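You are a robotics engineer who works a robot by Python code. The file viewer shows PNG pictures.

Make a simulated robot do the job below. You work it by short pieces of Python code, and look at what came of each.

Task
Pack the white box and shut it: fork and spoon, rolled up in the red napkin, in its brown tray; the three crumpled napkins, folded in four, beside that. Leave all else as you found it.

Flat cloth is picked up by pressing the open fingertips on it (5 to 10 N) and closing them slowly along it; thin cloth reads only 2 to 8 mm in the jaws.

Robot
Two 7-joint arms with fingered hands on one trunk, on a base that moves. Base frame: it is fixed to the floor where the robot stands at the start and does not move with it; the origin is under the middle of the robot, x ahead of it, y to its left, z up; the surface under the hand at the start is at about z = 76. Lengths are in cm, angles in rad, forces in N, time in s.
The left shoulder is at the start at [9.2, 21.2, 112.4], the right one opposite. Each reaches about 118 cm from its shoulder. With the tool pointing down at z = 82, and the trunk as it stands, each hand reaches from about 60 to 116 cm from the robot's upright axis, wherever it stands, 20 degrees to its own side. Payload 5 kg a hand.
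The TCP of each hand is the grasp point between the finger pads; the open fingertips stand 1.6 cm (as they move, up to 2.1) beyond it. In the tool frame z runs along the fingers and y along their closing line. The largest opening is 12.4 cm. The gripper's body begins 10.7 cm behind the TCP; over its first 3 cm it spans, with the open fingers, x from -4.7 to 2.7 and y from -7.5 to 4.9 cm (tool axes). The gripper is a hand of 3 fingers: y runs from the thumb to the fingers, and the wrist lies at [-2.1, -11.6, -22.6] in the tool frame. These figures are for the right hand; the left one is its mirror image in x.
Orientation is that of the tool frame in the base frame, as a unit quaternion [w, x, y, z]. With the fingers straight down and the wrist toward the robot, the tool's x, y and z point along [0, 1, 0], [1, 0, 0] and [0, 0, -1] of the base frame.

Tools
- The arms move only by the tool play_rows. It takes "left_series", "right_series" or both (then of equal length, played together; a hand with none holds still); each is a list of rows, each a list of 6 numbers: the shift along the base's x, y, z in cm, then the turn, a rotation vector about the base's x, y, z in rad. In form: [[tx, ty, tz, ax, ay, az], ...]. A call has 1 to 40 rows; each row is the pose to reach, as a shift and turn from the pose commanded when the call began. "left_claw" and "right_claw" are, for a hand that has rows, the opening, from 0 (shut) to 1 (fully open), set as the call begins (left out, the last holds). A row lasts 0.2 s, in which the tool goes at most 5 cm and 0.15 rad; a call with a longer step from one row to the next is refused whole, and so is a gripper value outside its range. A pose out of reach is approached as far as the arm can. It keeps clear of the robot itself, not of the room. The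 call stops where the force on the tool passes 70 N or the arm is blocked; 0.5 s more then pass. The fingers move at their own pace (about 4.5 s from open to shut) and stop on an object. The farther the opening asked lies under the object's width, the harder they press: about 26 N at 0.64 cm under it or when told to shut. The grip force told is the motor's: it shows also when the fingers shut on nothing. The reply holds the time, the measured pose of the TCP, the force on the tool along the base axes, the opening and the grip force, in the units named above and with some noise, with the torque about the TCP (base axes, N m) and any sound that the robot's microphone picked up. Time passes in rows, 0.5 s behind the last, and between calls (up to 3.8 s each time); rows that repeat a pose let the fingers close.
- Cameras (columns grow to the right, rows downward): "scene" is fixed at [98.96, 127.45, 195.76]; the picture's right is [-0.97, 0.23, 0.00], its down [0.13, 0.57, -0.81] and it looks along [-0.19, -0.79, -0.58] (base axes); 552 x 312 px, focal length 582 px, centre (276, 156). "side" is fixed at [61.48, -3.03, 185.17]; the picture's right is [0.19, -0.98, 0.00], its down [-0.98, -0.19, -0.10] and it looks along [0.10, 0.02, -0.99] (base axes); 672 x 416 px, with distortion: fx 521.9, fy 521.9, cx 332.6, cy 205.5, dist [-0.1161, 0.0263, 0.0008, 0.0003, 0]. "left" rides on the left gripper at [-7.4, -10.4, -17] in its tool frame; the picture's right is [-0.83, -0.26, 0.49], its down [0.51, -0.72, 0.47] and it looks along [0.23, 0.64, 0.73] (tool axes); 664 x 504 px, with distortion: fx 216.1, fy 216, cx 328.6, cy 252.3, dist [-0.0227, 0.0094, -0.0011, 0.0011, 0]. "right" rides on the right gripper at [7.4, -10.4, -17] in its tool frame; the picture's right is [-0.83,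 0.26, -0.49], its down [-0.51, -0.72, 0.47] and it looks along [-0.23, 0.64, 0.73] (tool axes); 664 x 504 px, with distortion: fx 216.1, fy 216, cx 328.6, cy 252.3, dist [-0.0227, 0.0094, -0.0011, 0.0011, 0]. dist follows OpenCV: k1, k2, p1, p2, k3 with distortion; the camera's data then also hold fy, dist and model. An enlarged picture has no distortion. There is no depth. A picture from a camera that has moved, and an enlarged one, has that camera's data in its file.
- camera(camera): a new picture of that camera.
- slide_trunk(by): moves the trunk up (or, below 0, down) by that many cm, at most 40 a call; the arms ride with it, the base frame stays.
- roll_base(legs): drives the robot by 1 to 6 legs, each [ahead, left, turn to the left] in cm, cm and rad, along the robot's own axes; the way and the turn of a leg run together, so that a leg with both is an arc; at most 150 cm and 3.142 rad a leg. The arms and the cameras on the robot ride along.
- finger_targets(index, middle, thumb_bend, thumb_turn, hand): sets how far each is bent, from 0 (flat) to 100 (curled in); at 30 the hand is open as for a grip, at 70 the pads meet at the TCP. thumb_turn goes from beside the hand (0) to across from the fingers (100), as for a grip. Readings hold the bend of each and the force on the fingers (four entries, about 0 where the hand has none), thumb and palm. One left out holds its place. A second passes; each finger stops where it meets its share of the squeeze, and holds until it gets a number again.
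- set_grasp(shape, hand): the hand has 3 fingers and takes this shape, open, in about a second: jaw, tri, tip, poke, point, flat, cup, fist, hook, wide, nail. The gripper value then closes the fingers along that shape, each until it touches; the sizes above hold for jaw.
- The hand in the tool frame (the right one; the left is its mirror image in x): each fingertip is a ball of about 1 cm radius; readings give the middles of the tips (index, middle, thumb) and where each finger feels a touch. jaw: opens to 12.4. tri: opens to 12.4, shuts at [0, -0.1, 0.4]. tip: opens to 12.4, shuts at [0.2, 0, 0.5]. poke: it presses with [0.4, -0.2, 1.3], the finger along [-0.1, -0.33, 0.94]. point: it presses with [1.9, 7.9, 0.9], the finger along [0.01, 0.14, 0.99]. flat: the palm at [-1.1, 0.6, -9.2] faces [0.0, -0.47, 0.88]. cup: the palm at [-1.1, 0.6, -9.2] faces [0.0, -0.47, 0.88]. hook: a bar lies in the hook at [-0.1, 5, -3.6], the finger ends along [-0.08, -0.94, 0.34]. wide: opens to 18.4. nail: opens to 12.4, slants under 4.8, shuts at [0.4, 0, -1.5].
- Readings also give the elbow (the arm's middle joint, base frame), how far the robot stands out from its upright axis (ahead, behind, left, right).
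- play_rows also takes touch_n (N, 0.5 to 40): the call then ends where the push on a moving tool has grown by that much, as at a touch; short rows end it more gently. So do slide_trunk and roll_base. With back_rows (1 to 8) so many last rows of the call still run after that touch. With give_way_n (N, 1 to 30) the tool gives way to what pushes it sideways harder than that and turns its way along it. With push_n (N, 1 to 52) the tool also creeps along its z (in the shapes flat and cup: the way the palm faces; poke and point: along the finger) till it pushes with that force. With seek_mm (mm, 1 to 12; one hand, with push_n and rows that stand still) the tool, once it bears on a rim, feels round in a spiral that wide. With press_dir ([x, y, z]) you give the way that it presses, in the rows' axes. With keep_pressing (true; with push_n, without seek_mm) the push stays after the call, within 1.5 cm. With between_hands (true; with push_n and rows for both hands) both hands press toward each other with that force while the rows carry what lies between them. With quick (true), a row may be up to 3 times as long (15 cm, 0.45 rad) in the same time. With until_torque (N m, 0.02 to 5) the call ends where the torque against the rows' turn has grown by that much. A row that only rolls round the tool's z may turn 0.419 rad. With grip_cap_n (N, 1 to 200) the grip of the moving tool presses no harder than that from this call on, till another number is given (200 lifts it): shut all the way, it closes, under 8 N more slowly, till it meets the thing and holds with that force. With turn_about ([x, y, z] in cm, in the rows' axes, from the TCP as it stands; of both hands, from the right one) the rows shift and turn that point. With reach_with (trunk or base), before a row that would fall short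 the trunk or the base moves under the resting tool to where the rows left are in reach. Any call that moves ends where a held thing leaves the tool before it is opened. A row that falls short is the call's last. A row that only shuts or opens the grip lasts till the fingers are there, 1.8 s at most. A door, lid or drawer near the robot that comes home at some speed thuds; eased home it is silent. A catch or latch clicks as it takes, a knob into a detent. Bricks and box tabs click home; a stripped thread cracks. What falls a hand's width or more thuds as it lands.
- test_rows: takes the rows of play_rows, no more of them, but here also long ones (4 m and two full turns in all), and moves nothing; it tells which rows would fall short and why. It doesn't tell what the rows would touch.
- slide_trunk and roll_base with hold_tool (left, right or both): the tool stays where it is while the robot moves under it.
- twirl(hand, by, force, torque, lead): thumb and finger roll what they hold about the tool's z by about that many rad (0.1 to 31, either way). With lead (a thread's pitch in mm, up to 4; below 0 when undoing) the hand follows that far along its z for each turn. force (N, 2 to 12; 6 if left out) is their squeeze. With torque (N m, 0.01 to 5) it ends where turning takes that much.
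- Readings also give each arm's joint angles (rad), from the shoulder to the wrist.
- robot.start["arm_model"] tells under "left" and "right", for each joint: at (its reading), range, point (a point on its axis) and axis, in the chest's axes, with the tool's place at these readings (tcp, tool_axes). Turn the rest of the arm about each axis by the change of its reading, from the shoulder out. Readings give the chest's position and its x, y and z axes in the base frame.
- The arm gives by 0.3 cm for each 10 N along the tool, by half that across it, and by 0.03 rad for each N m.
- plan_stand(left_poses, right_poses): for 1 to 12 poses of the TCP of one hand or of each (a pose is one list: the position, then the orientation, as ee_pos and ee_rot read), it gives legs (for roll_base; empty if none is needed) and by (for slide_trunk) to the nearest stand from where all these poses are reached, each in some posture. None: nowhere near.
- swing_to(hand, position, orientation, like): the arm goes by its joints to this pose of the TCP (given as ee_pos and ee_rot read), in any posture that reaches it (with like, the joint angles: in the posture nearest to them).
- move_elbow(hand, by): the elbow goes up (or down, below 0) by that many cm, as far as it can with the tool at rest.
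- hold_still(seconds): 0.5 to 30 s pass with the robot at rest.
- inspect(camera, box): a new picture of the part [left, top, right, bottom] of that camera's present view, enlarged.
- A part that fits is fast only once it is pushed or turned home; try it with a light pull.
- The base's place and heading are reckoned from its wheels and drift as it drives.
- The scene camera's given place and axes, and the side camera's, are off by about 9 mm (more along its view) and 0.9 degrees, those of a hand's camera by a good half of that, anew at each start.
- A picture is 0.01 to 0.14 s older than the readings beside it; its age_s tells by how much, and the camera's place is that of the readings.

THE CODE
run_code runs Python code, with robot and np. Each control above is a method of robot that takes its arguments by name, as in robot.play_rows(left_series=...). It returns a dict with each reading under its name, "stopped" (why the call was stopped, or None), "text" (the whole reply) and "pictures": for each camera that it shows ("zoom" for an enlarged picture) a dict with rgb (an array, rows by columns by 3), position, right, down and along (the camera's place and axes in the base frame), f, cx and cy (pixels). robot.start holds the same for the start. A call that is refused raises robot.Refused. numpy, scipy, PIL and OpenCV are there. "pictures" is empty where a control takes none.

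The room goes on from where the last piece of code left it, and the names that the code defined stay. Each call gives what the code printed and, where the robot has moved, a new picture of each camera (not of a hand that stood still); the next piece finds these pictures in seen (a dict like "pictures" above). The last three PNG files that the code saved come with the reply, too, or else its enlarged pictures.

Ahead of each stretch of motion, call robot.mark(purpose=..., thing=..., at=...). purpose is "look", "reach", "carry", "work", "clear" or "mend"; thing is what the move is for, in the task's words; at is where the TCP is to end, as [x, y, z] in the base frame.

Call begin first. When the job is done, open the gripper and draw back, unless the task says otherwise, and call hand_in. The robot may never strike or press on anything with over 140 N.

Request:
begin()

```text
The code runs in /workdir/runs/start0.
t: 0.0
left_ee_pos: [54.56, 35.2, 95.31]
left_ee_rot: [-0.002, 0.708, 0.707, -0.001]
left_contact_force: [0.0, 0.0, 0.0]
left_wrist_torque: [0.0, 0.0, 0.0]
left_width: 12.38
left_grip_force: 0.1
left_shape: jaw
left_bend: [30.0, 30.0, 30.0, 97.0]
left_finger forces: [0.0, 0.0, 0.0, 0.0, 0.0, 0.1]
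left_fingertips: [[-0.95, 7.06, 0.46], [1.65, 7.14, 0.49], [0.03, -7.18, 0.19]]
left_joint angles: [0.934, 0.841, 0.185, 2.454, 0.956, -1.967, 0.569]
left_elbow: [22.78, 57.29, 84.02]
right_ee_pos: [68.36, -13.53, 89.83]
right_ee_rot: [0.001, 0.708, 0.706, 0.003]
right_contact_force: [0.0, 0.0, 0.0]
right_wrist_torque: [0.0, 0.0, 0.0]
right_width: 12.38
right_grip_force: 0.1
right_shape: jaw
right_bend: [30.0, 30.0, 30.0, 97.0]
right_finger forces: [0.0, 0.0, 0.1, 0.0, 0.0, 0.0]
right_fingertips: [[0.95, 7.13, 0.46], [-1.61, 7.18, 0.44], [-0.02, -7.18, 0.17]]
right_joint angles: [1.248, 0.403, -0.408, 2.211, 0.408, -2.007, 0.627]
right_elbow: [38.69, -38.61, 78.92]
trunk travel left (down, up): [-31.5, 24.9]
robot x, y, heading: [0.37, -0.08, 0.003]
stands out: [78.0, 29.0, 67.0, 47.0]
chest position: [7.51, -0.01, 113.56]
chest axes: [[0.8264, 0.0, -0.563], [0.0, 1.0, 0.0], [0.563, 0.0, 0.8264]]
at 0 s; pictures: scene, right, left, side
```

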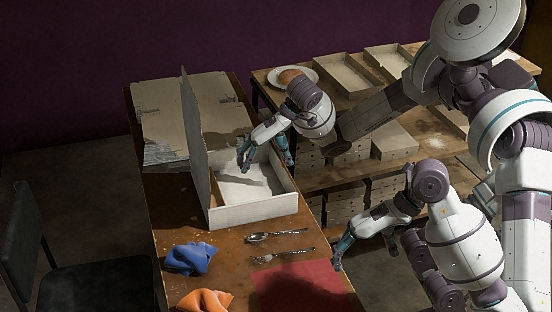

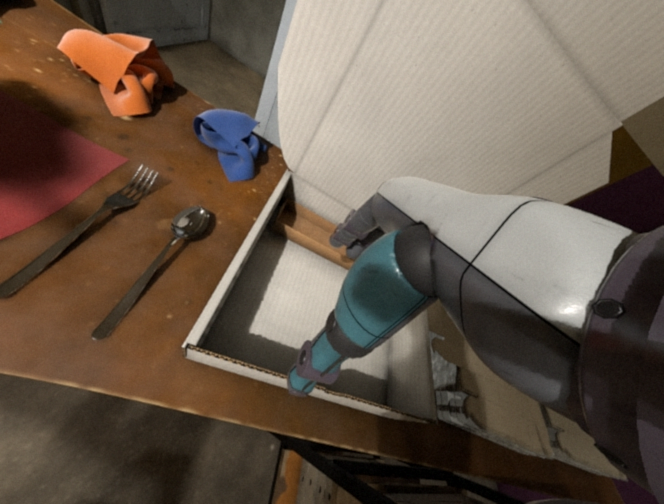

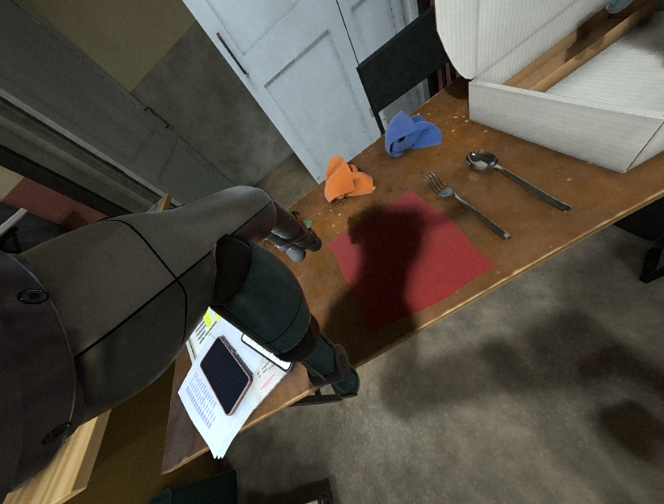

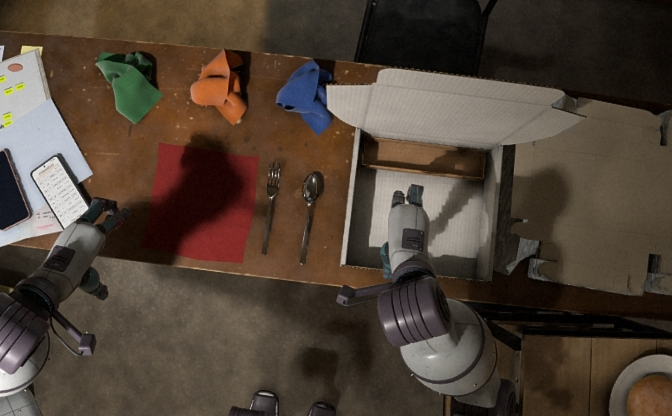

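```python
import numpy as np, cv2
from PIL import Image
print(robot.start.keys())
for k,v in robot.start['pictures'].items():
    print(k,{a:(b if a!='rgb' else b.shape) for a,b in v.items()})
print(robot.start['arm_model'])
r=robot.inspect(camera='side',box=[300,40,620,310])
print({a:(b if a!='rgb' else b.shape) for a,b in r['pictures']['zoom'].items()})
r=robot.inspect(camera='side',box=[70,30,350,290])
r=robot.inspect(camera='scene',box=[120,50,340,250])
```

```text
dict_keys(['stopped', 'text', 't', 'left_ee_pos', 'left_ee_rot', 'left_contact_force', 'left_wrist_torque', 'left_width', 'left_grip_force', 'left_shape', 'left_bend', 'left_finger forces', 'left_fingertips', 'left_joint angles', 'left_elbow', 'right_ee_pos', 'right_ee_rot', 'right_contact_force', 'right_wrist_torque', 'right_width', 'right_grip_force', 'right_shape', 'right_bend', 'right_finger forces', 'right_fingertips', 'right_joint angles', 'right_elbow', 'trunk travel left (down, up)', 'robot x, y, heading', 'stands out', 'chest position', 'chest axes', 'pictures', 'arm_model'])
scene {'position': array([ 98.96, 127.45, 195.76]), 'right': array([-0.9735,  0.2288,  0.    ]), 'down': array([ 0.1338,  0.5694, -0.8111]), 'along': array([-0.1856, -0.7896, -0.5849]), 'f': 582.2, 'cx': 276.0, 'cy': 156.0, 'age_s': 0.052, 'rgb': (312, 552, 3)}
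right {'position': array([ 57.84,  -6.11, 106.82]), 'right': array([ 0.2544, -0.833 ,  0.4913]), 'down': array([-0.7208, -0.5021, -0.4779]), 'along': array([ 0.6448, -0.2326, -0.7282]), 'f': 216.1, 'cx': 328.6, 'cy': 252.3, 'fy': 216.0, 'dist': array([-0.0227,  0.0094, -0.0011,  0.0011,  0.    ]), 'model': 'radial', 'age_s': 0.029, 'rgb': (504, 664, 3)}
left {'position': array([ 44.2 ,  27.93, 112.37]), 'right': array([-0.2649, -0.8288, -0.4928]), 'down': array([-0.7219,  0.5093, -0.4684]), 'along': array([ 0.6392,  0.2317, -0.7333]), 'f': 216.1, 'cx': 328.6, 'cy': 252.3, 'fy': 216.0, 'dist': array([-0.0227,  0.0094, -0.0011,  0.0011,  0.    ]), 'model': 'radial', 'age_s': 0.038, 'rgb': (504, 664, 3)}
side {'position': array([ 61.48,  -3.03, 185.17]), 'right': array([ 0.1916, -0.9815,  0.    ]), 'down': array([-0.9762, -0.1906, -0.1033]), 'along': array([ 0.1014,  0.0198, -0.9947]), 'f': 521.9, 'cx': 332.6, 'cy': 205.5, 'fy': 521.9, 'dist': array([-0.1161,  0.0263,  0.0008,  0.0003,  0.    ]), 'model': 'radial', 'age_s': 0.038, 'rgb': (416, 672, 3)}
{'left': {'at': [0.93305, 0.8416, 0.18431, 2.45306, 0.95644, -1.96646, 0.56845], 'range': [[-1.15192, 2.96706], [-0.40143, 2.56563], [-2.56563, 2.56563], [0.03491, 2.51327], [-2.86234, 2.86234], [-2.00713, 2.00713], [-3.00197, 3.00197]], 'point': [[2.0, 12.79, 0.0], [2.0, 21.17, 0.0], [9.68, 31.88, -5.69], [29.32, 57.29, -15.85], [30.28, 52.28, -2.19], [26.94, 37.32, 23.63], [32.14, 37.32, 21.84]], 'axis': [[0.0, -1.0, 0.0], [0.5954, 0.0, 0.8034], [-0.5353, -0.7457, 0.3967], [0.6981, -0.655, -0.2893], [0.1112, 0.4983, -0.8598], [-0.1755, -0.8417, -0.5106], [-0.9455, -0.0004, 0.3257]], 'slides': [False, False, False, False, False, False, False], 'tcp': [49.15, 35.2, 11.4], 'tool_axes': [[0.0002, 1.0, 0.0018], [0.8291, -0.0012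, 0.559], [0.559, 0.0014, -0.8291]]}, 'right': {'at': [1.24704, 0.40335, -0.40893, 2.21116, 0.40806, -2.0073, 0.6271], 'range': [[-1.15192, 2.96706], [-0.40143, 2.56563], [-2.56563, 2.56563], [0.03491, 2.51327], [-2.86234, 2.86234], [-2.00713, 2.00713], [-3.00197, 3.00197]], 'point': [[2.0, -12.8, 0.0], [2.0, -21.17, 0.0], [14.51, -26.81, -4.2], [45.29, -38.64, -11.05], [46.37, -31.53, 1.63], [41.32, -15.68, 26.63], [46.54, -15.68, 24.89]], 'axis': [[0.0, -1.0, 0.0], [-0.3181, 0.0, -0.9481], [0.872, -0.3926, -0.2926], [-0.215, -0.8439, 0.4916], [-0.1682, 0.5278, 0.8325], [0.1844, -0.8128, 0.5526], [0.9487, 0.0002, -0.3163]], 'slides': [False, False, False, False, False, False, False], 'tcp': [63.65, -13.52, 14.64], 'tool_axes': [[0.0015, 1.0, 0.0051], [0.8235, -0.0041, 0.5673], [0.5673, 0.0033, -0.8235]]}}
{'position': array([ 61.48,  -3.03, 185.17]), 'right': array([ 0.1916, -0.9815,  0.    ]), 'down': array([-0.9762, -0.1906, -0.1033]), 'along': array([ 0.1014,  0.0198, -0.9947]), 'f': 768.9, 'cx': 138.2, 'cy': 256.0, 'age_s': 0.038, 'rgb': (416, 672, 3)}
at 0 s; pictures: 002_zoom.png, 003_zoom.png, 004_zoom.png
```

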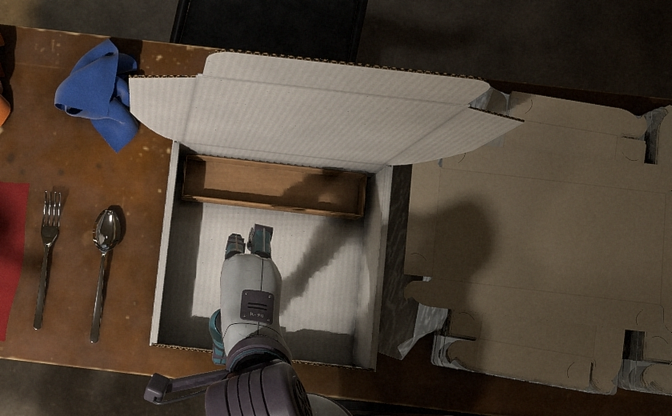

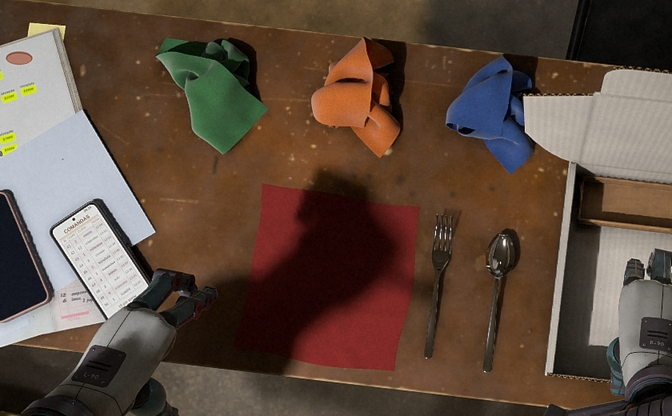

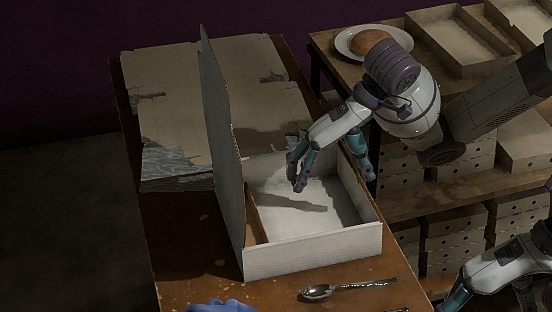

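```python
from scipy.spatial.transform import Rotation as Rot
def cam_R(c): return np.array([c['right'],c['down'],c['along']],float)
def Kd(c):
    K=np.array([[c['f'],0,c['cx']],[0,c.get('fy',c['f']),c['cy']],[0,0,1.]])
    d=np.array(c['dist'],float) if 'dist' in c else np.zeros(5)
    return K,d
def proj(c,P):
    P=np.atleast_2d(np.array(P,float)); Q=(P-np.array(c['position']))@cam_R(c).T
    K,d=Kd(c)
    x=Q[:,0]/Q[:,2];y=Q[:,1]/Q[:,2];r2=x*x+y*y
    k=1+d[0]*r2+d[1]*r2*r2+d[4]*r2**3
    xd=x*k+2*d[2]*x*y+d[3]*(r2+2*x*x); yd=y*k+d[2]*(r2+2*y*y)+2*d[3]*x*y
    return np.stack([K[0,0]*xd+K[0,2],K[1,1]*yd+K[1,2]],1)
def ray(c,uv):
    K,d=Kd(c)
    p=cv2.undistortPoints(np.array(uv,float).reshape(-1,1,2),K,d).reshape(-1,2)
    D=np.c_[p,np.ones(len(p))]@cam_R(c)
    return D/np.linalg.norm(D,axis=1,keepdims=True)
def bp(c,uv,z):
    D=ray(c,uv);o=np.array(c['position'],float)
    return o+D*((z-o[2])/D[:,2])[:,None]
def tri(*obs):
    A=np.zeros((3,3));b=np.zeros(3)
    for c,uv in obs:
        d=ray(c,uv)[0];M=np.eye(3)-np.outer(d,d);A+=M;b+=M@np.array(c['position'])
    P=np.linalg.solve(A,b)
    return P.round(2),[np.round(proj(c,P)[0]-uv,1) for c,uv in obs]
def ortho(c,x0,x1,y0,y1,z,s=16,grid=5,gain=1.0):
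    # up = +x, left = +y
    H=int((x1-x0)*s);W=int((y1-y0)*s)
    X=x1-(np.arange(H)+.5)/s;Y=y1-(np.arange(W)+.5)/s
    XX,YY=np.meshgrid(X,Y,indexing='ij')
    uv=proj(c,np.stack([XX.ravel(),YY.ravel(),np.full(XX.size,z)],1)).astype(np.float32)
    im=cv2.remap(c['rgb'],uv[:,0].reshape(H,W),uv[:,1].reshape(H,W),cv2.INTER_CUBIC)
    if gain!=1: im=(255*(im/255.)**(1/gain)).astype(np.uint8)
    im=np.ascontiguousarray(im)
    if grid:
        ov=im.copy()
        for x in np.arange(np.ceil(x0/grid)*grid,x1,grid):
            r=int((x1-x)*s);cv2.line(ov,(0,r),(W,r),(255,255,255),1);cv2.putText(im,'%g'%x,(2,r-2),0,.4,(255,255,0),1);cv2.putText(ov,'%g'%x,(2,r-2),0,.4,(255,255,0),1)
        for y in np.arange(np.ceil(y0/grid)*grid,y1,grid):
            q=int((y1-y)*s);cv2.line(ov,(q,0),(q,H),(255,255,255),1);cv2.putText(im,'%g'%y,(q+2,12),0,.4,(0,255,255),1);cv2.putText(ov,'%g'%y,(q+2,12),0,.4,(0,255,255),1)
        im=cv2.addWeighted(im,.75,ov,.25,0)
    return im
def save(im,name): Image.fromarray(im).save(name)
def zoom(cam,box): return robot.inspect(camera=cam,box=[int(b) for b in box])['pictures']['zoom']
def bright(c,g=1.6,k=1.5):
    im=(255*(c['rgb']/255.)**(1/g)).astype(np.uint8)
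    return cv2.resize(im,None,fx=k,fy=k,interpolation=cv2.INTER_CUBIC)
S0=robot.start['pictures']
z1=zoom('side',[310,50,610,300])
save(ortho(S0['side'],45,110,-75,70,76,s=9,gain=1.4),'o1.png')
z2=zoom('right',[160,100,460,440]);save(bright(z2,1.3),'z2.png')
z3=zoom('left',[420,0,664,190]);save(bright(z3,1.0),'z3.png')
```

```text
at 0 s; pictures: o1.png, z2.png, z3.png
```

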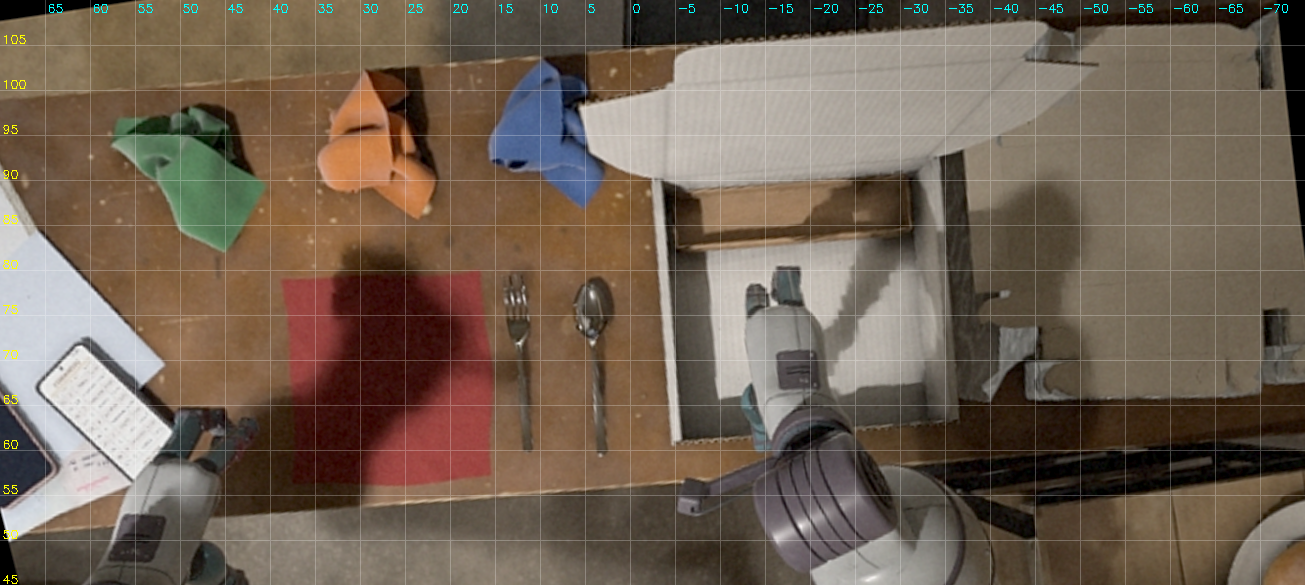

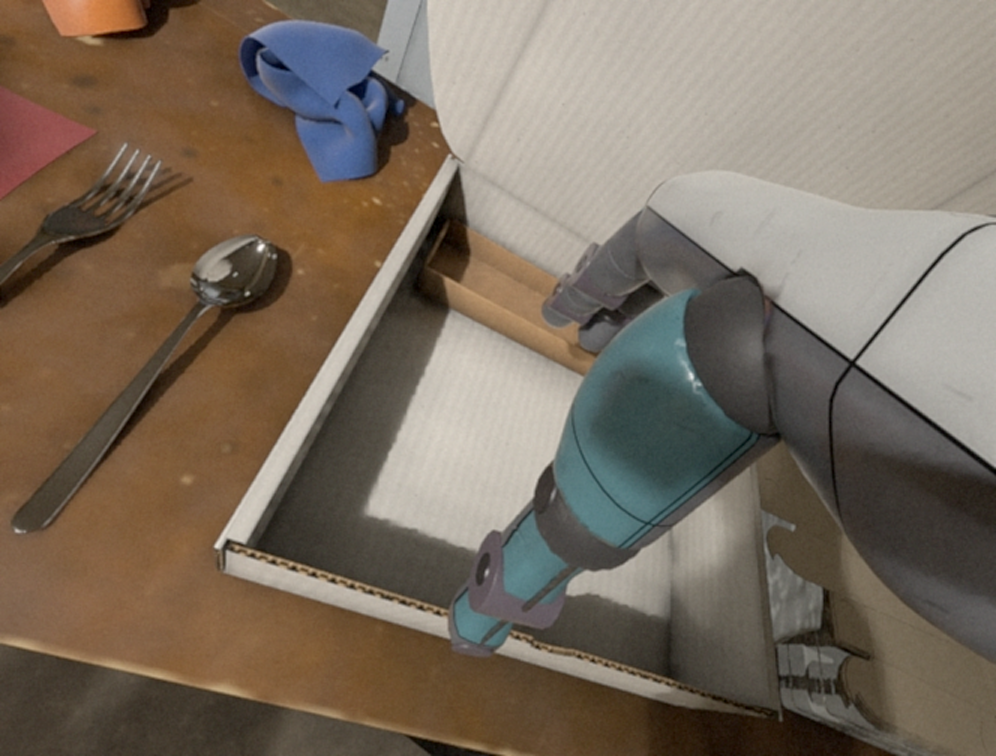

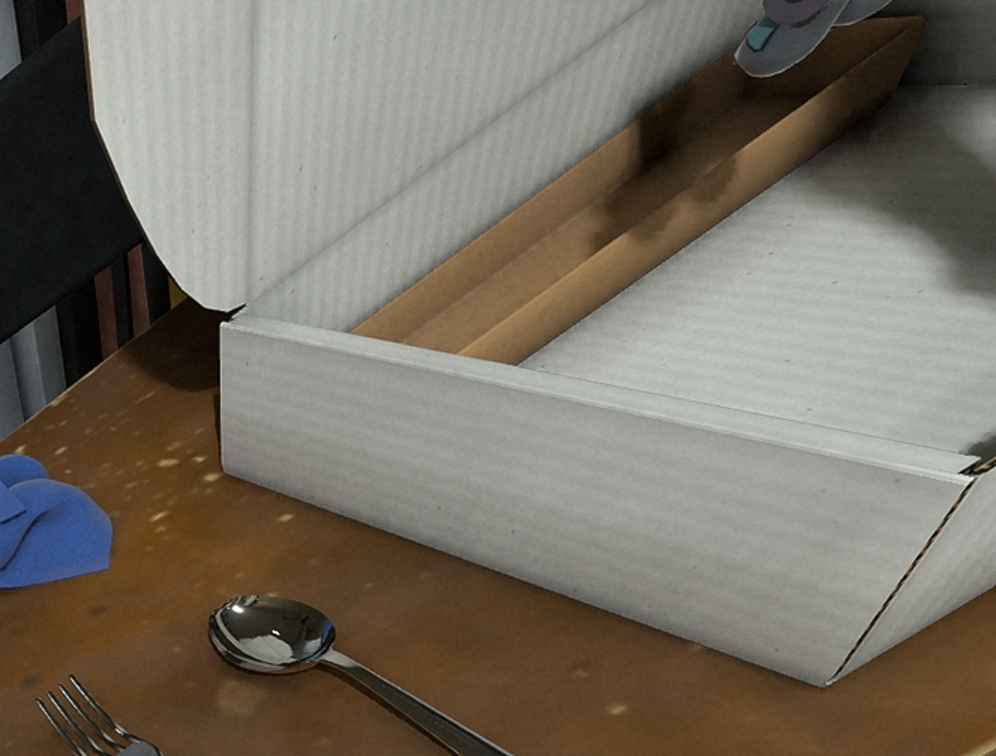

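```python
za=zoom('side',[440,60,600,180]);save(bright(za,1.4),'za.png')
zb=zoom('side',[430,160,590,300]);save(bright(zb,1.6),'zb.png')
zc=zoom('scene',[160,55,320,240]);save(bright(zc,1.7,2),'zc.png')
```

```text
at 0 s; pictures: za.png, zb.png, zc.png
```

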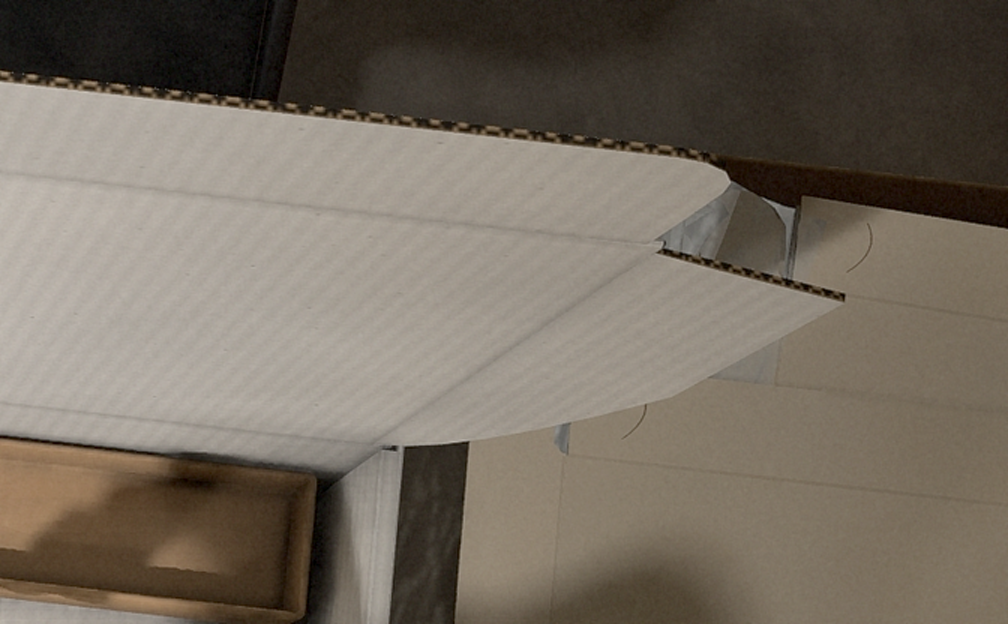

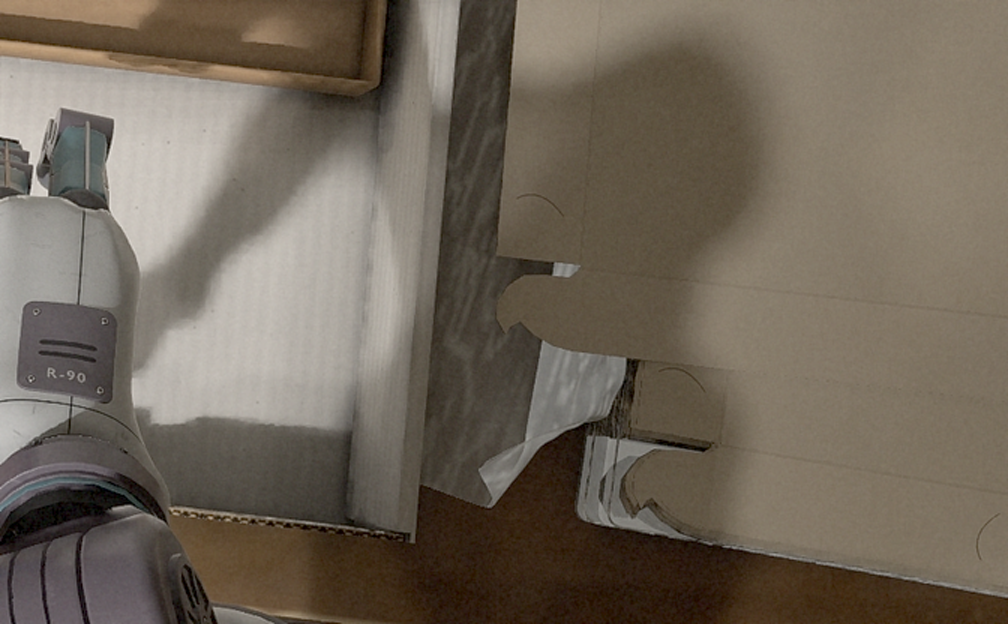

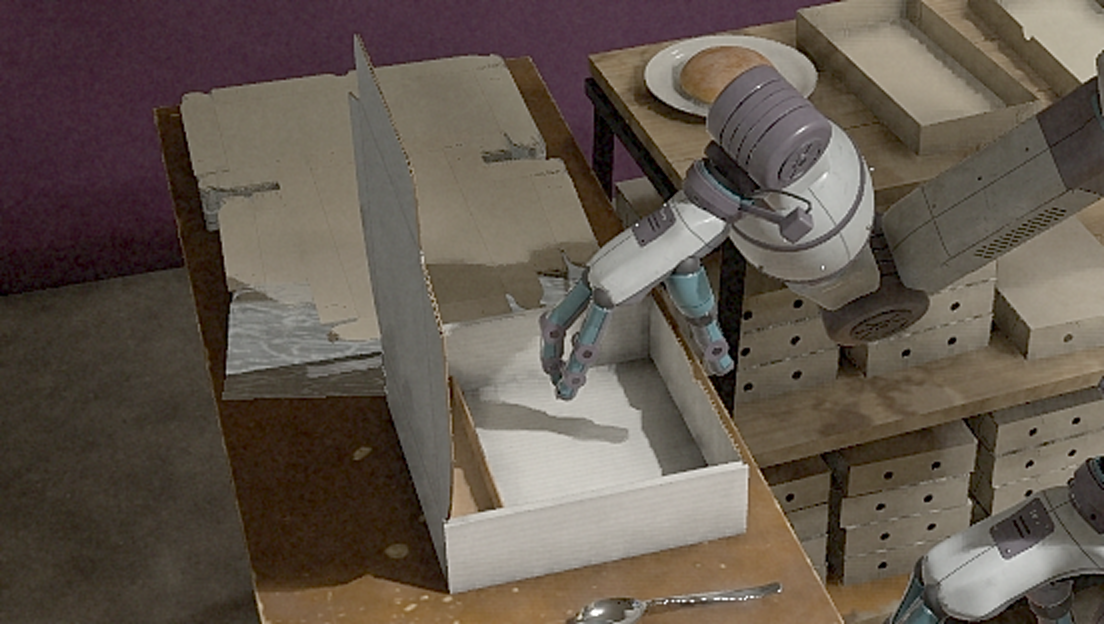

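```python
zd=zoom('side',[85,40,185,135]);save(bright(zd,1.4),'zd.png')
ze=zoom('side',[175,40,275,135]);save(bright(ze,1.2),'ze.png')
zf=zoom('side',[260,50,360,145]);save(bright(zf,1.4),'zf.png')
```

```text
at 0 s; pictures: zd.png, ze.png, zf.png
```

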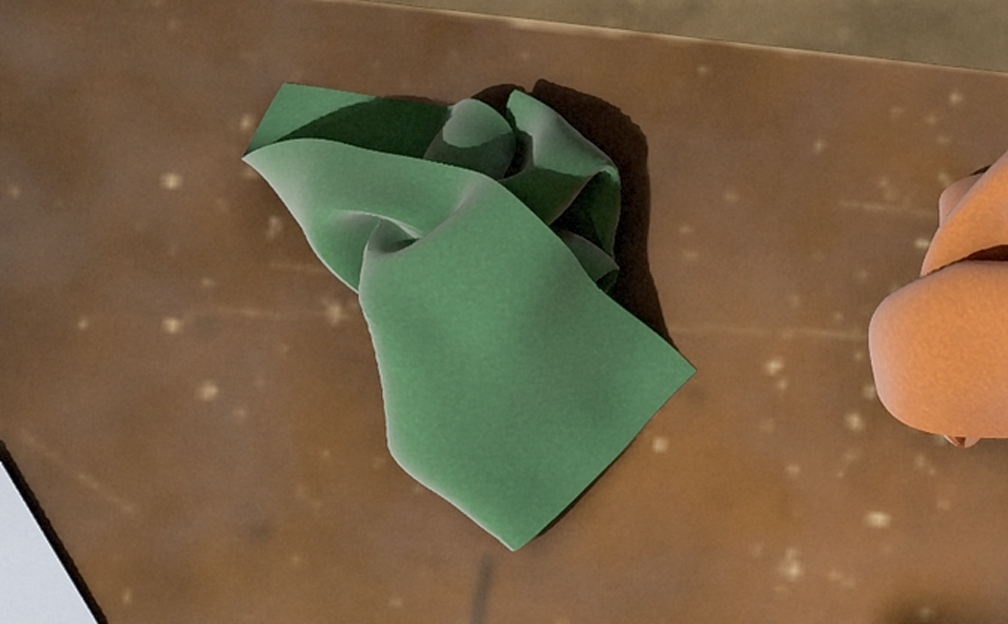

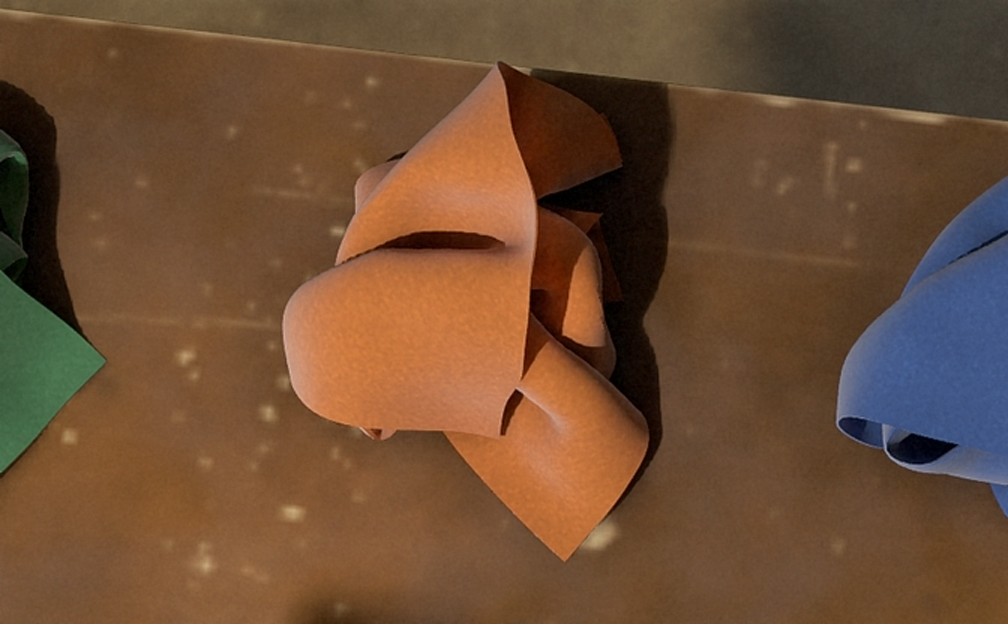

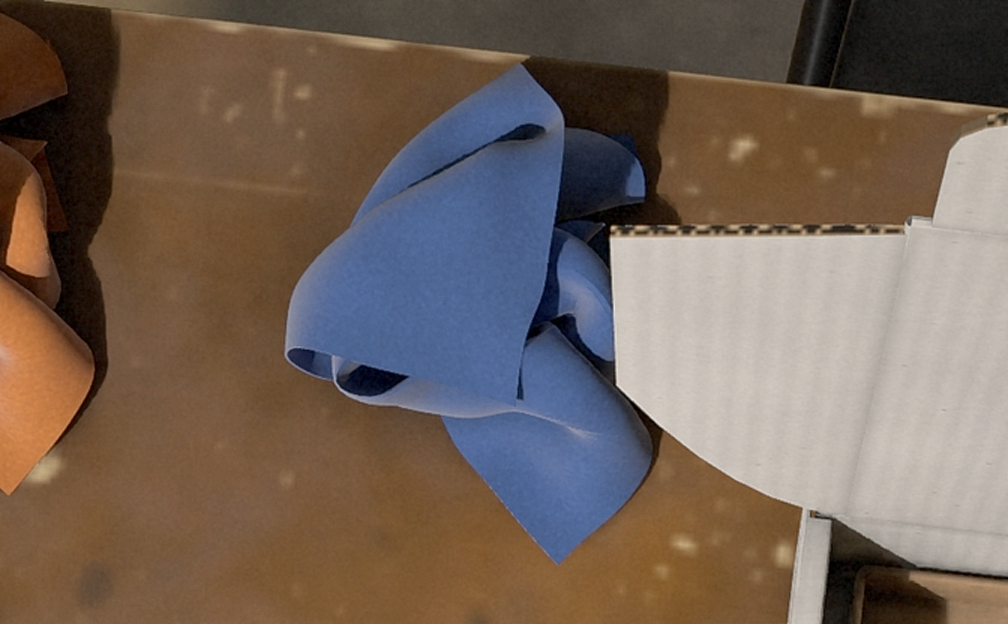

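```python
zs=zoom('side',[135,130,345,280]);save(bright(zs,1.5),'zs.png')
zsc=zoom('scene',[190,190,370,312]);save(bright(zsc,1.5,2),'zsc.png')
zr=zoom('right',[0,120,260,350]);save(bright(zr,1.3,1.5),'zr.png')
print([m for m in dir(robot) if not m.startswith('_')])
```

```text
['Refused', 'start']
at 0 s; pictures: zs.png, zsc.png, zr.png
```

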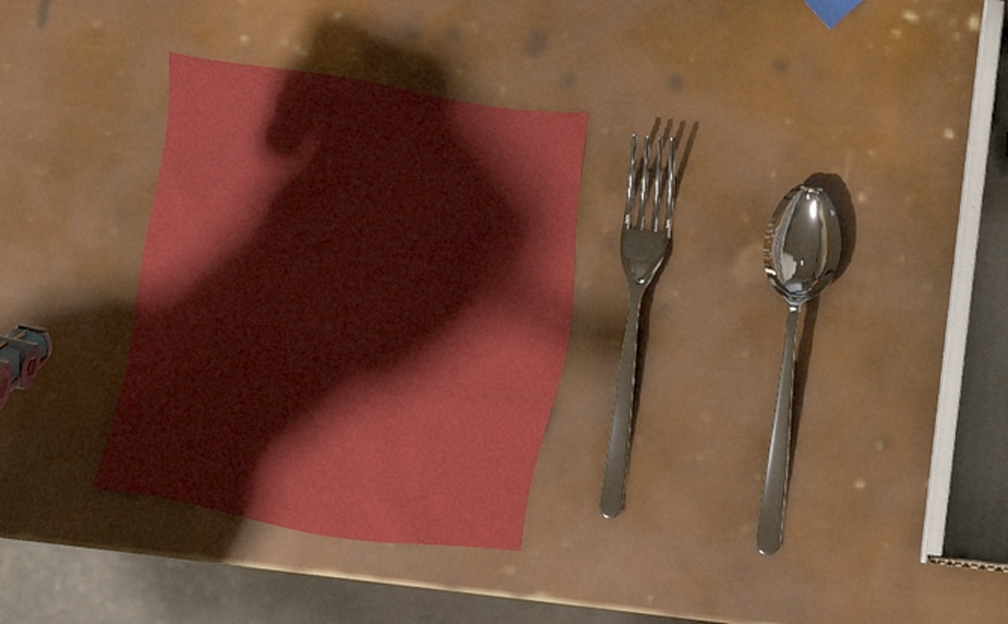

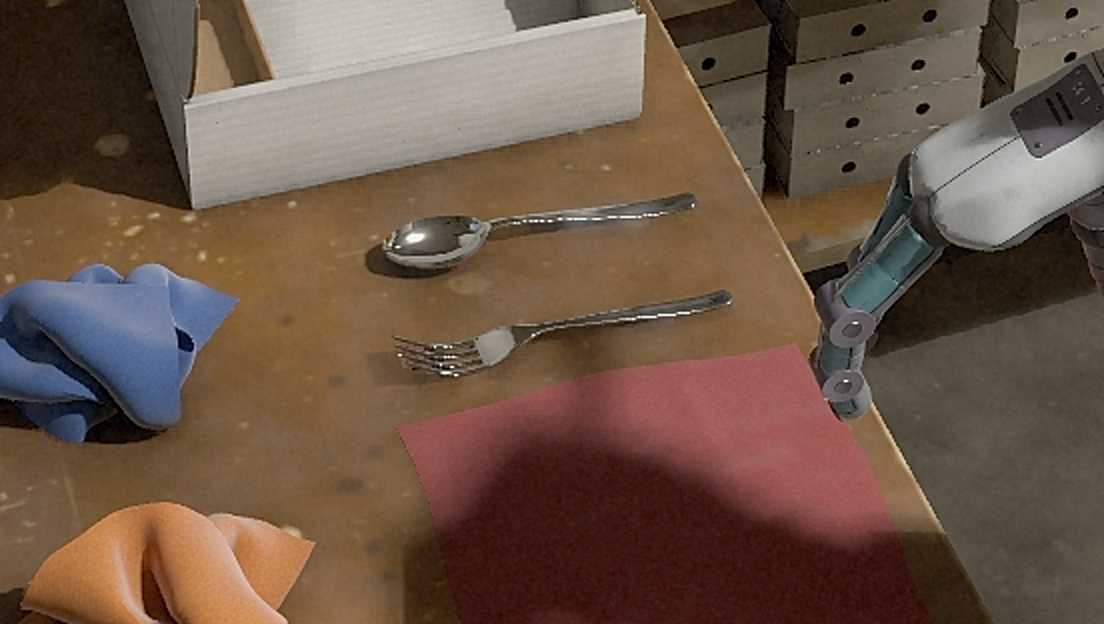

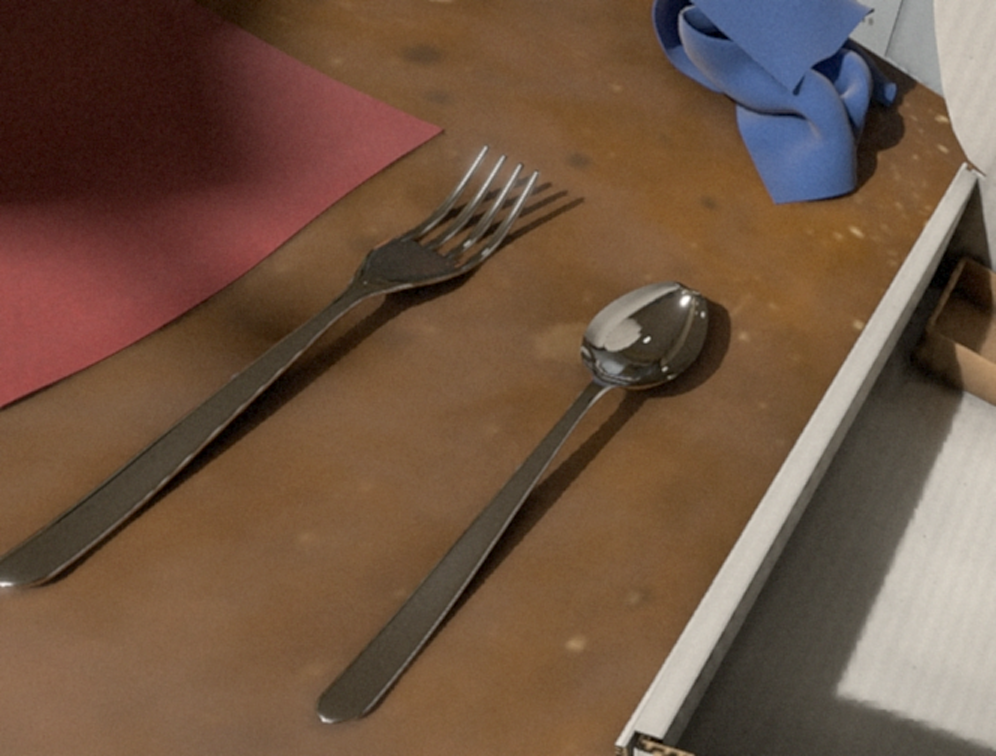

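```python
from scipy.optimize import least_squares
OBS=[] # (camname, camdict, pointname, uv)
def add(name,c,k,d):
    c={a:b for a,b in c.items() if a!='rgb'}
    for p,uv in d.items(): OBS.append((name,c,p,(np.array(uv,float)+.5)/k-.5))
add('side',zs,1.5,dict(rFL=(170,53),rFR=(588,112),rNR=(521,549),rNL=(95,487),fend=(610,517),send=(767,554),btip=(832,29),bxFLt=(922,561),t1=(634,133),t4=(673,137),sp1=(860,483),d1=(569,79),d2=(677,81),d3=(537,41)))
add('scene',zsc,2,dict(rFR=(398,428),rNR=(797,344),fend=(732,297),send=(696,201),btip=(239,299),bxFLt=(645,14),bxFLb=(641,116),bxBLb=(192,208),bxBLt=(187,104),otip=(315,543),sp1=(606,168)))
add('right',zr,1.5,dict(rFR=(443,130),send=(328,720),btip=(775,203),bxFLt=(616,741),sp1=(575,644),t1=(486,147),t4=(537,172),d1=(578,160),d2=(709,203),d3=(421,54)))
add('left',z3,1.5,dict(bxBLt=(221,323),bxBLb=(224,472),bxFLb=(826,686),bxFLt=(970,479),sp1=(617,710)))
add('side',ze,1.5,dict(otip=(566,561)))
add('side',zf,1.5,dict(bxBLt=(803,510),lidLtop=(908,222),flapLtop=(611,230)))
add('side',za,1.5,dict(lidRtop=(660,245),flapRtop=(845,297),bxBRt=(402,447),trBR=(316,475),trFR=(302,621)))
add('side',zb,1.5,dict(bxFRt=(415,541)))
add('right',z2,1.5,dict(bxFRt=(783,713),bxFLt=(215,547),bxBLt=(450,155)))
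add('scene',zc,2,dict(bxFRt=(652,288)))
zl=zoom('left',[300,130,580,350]);save(bright(zl,1.3,1.5),'zl.png')
zsd=zoom('scene',[150,50,260,240]);save(bright(zsd,1.7,2),'zsd.png')
save(bright(z1,1.3,1.5),'z1.png')
```

```text
at 0 s; pictures: zl.png, zsd.png, z1.png
```

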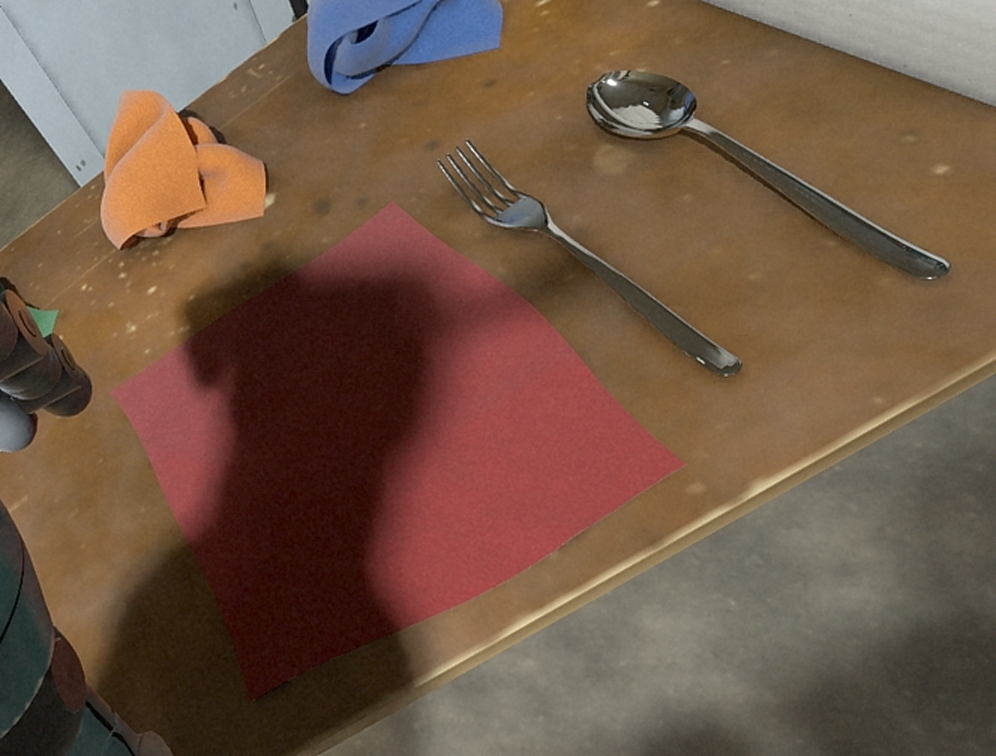

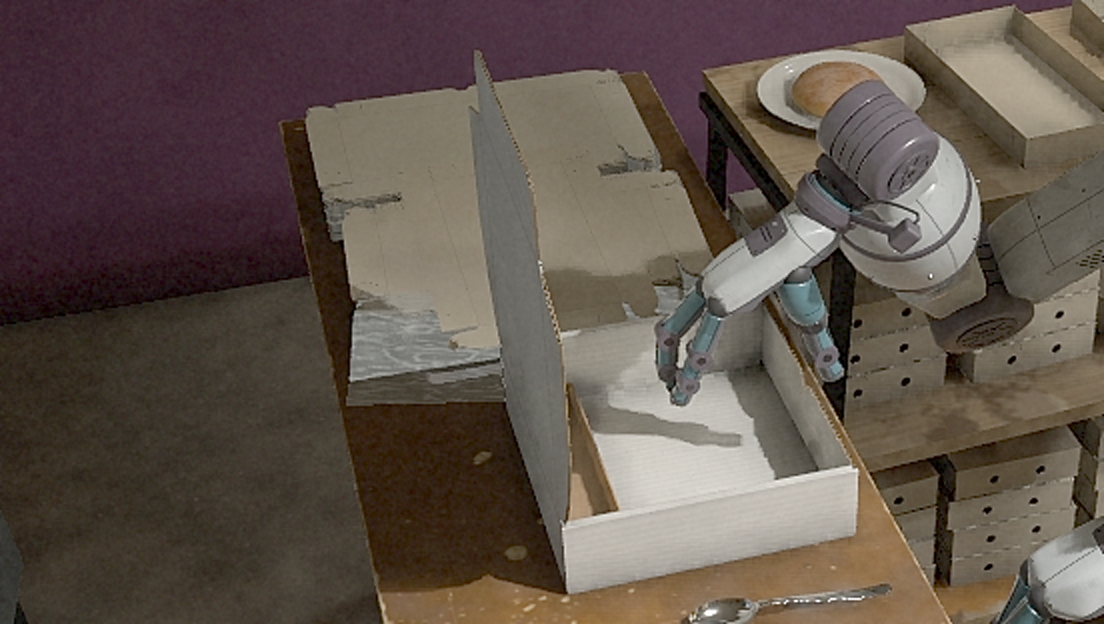

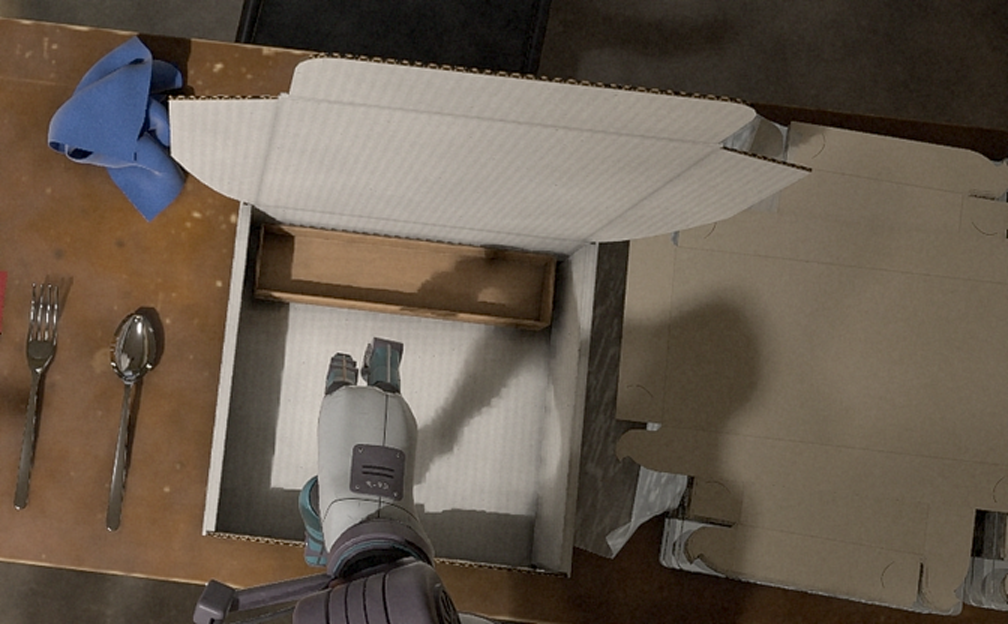

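```python
add('left',zl,1.5,dict(rFL=(110,393),rFR=(392,201),rNR=(685,465),rNL=(254,699),fend=(737,372),send=(946,272),btip=(500,48),otip=(263,215),t1=(439,161),t4=(468,140),sp1=(940,169)))
OBS=[o for o in OBS if not(o[0]=='scene' and o[2]=='bxFRt')]
add('scene',zsd,2,dict(bxFLt=(857,467),bxBLb=(570,593),bxFLb=(855,533)))
CN=['side','scene','left','right']
CORR={n:np.zeros(6) for n in CN}
def fix(name,c,corr=None):
    k=CORR[name] if corr is None else corr
    R=cam_R(c); c2=dict(c)
    R2=Rot.from_rotvec(k[3:]).as_matrix()@R
    c2['position']=np.array(c['position'])+k[:3]@R
    c2['right'],c2['down'],c2['along']=R2
    return c2
ONTAB={'rFL':.1,'rFR':.1,'rNR':.1,'rNL':.1,'sp1':0,'d1':0,'d2':0,'d3':0,'bxFLb':0.1,'bxBLb':0.1}
KNOWN={}
def BA(ztab_prior=(76,0.5),verbose=True):
    global ZT,PT
    names=sorted({o[2] for o in OBS if sum(q[2]==o[2] for q in OBS)>=2 or o[2] in KNOWN})
    P0=[]
    for n in names:
        P0.append(KNOWN[n][0] if n in KNOWN else tri(*[(o[1],o[3]) for o in OBS if o[2]==n])[0])
    x0=np.r_[np.concatenate([CORR[n] for n in CN]),76,np.ravel(P0)]
    ob=[o for o in OBS if o[2] in names]
    def res(x,det=False):
        cr={n:x[6*i:6*i+6] for i,n in enumerate(CN)};P=x[25:].reshape(-1,3);r=[];dd=[]
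        for nm,c,p,uv in ob:
            c2=fix(nm,c,cr[nm]);X=P[names.index(p)];e=proj(c2,X)[0]-uv
            e=e*np.linalg.norm(X-c2['position'])/c['f'];dd.append((nm,p,e.round(2)))
            r+=list(e/0.1)
        for n in CN:
            s=(.5,.009) if n in('side','scene') else (.3,.005)
            r+=list(cr[n][:3]/np.array([s[0],s[0],s[0]*1.5]))+list(cr[n][3:]/s[1])
        for n,h in ONTAB.items():
            if n in names: r.append((P[names.index(n),2]-x[24]-h)/.07)
        for n,(X,s) in KNOWN.items():
            if n in names: r+=list((P[names.index(n)]-X)/s)
        r.append((x[24]-ztab_prior[0])/ztab_prior[1])
        return dd if det else np.array(r)
    s=least_squares(res,x0,loss='soft_l1',f_scale=2)
    for i,n in enumerate(CN): CORR[n]=s.x[6*i:6*i+6]
    ZT=s.x[24];PT={n:s.x[25+3*i:28+3*i] for i,n in enumerate(names)}
    if verbose:
        print('ZT',ZT);[print(n,CORR[n].round(3)) for n in CN]
        print([d for d in res(s.x,True) if np.abs(d[2]).max()>.2])
        [print(n,PT[n].round(2)) for n in names]
BA()
```

```text
ZT 76.21394194068027
side [-0.132 -0.11   0.139  0.003  0.005  0.005]
scene [-0.08  -0.28   1.344 -0.002 -0.005  0.007]
left [-0.388 -0.136 -0.139 -0.002 -0.003  0.003]
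right [-0.152  0.332  0.323  0.002  0.002  0.004]
[('side', 'd1', array([5.41, 0.02])), ('side', 'd2', array([ 4.86, -0.29])), ('scene', 'send', array([ 0.02, -0.24])), ('right', 'd2', array([-0.95,  0.1 ]))]
btip [86.3   5.72 76.28]
bxBLb [87.75 -2.07 76.35]
bxBLt [87.68 -1.95 84.37]
bxFLb [60.35 -4.29 76.33]
bxFLt [60.32 -4.19 84.3 ]
bxFRt [ 62.96 -33.53  84.28]
d1 [82.12 13.28 76.18]
d2 [83.3   8.33 76.26]
d3 [82.67 20.68 76.23]
fend [59.33 11.68 76.35]
otip [85.13 24.   76.3 ]
rFL [78.36 39.17 76.32]
rFR [79.54 17.18 76.32]
rNL [55.71 37.74 76.32]
rNR [56.8  15.87 76.27]
send [59.05  3.5  76.45]
sp1 [63.46 -0.4  76.18]
t1 [78.55 14.27 78.21]
t4 [78.73 12.31 78.23]
at 0 s; pictures: none, as the robot has not moved
```

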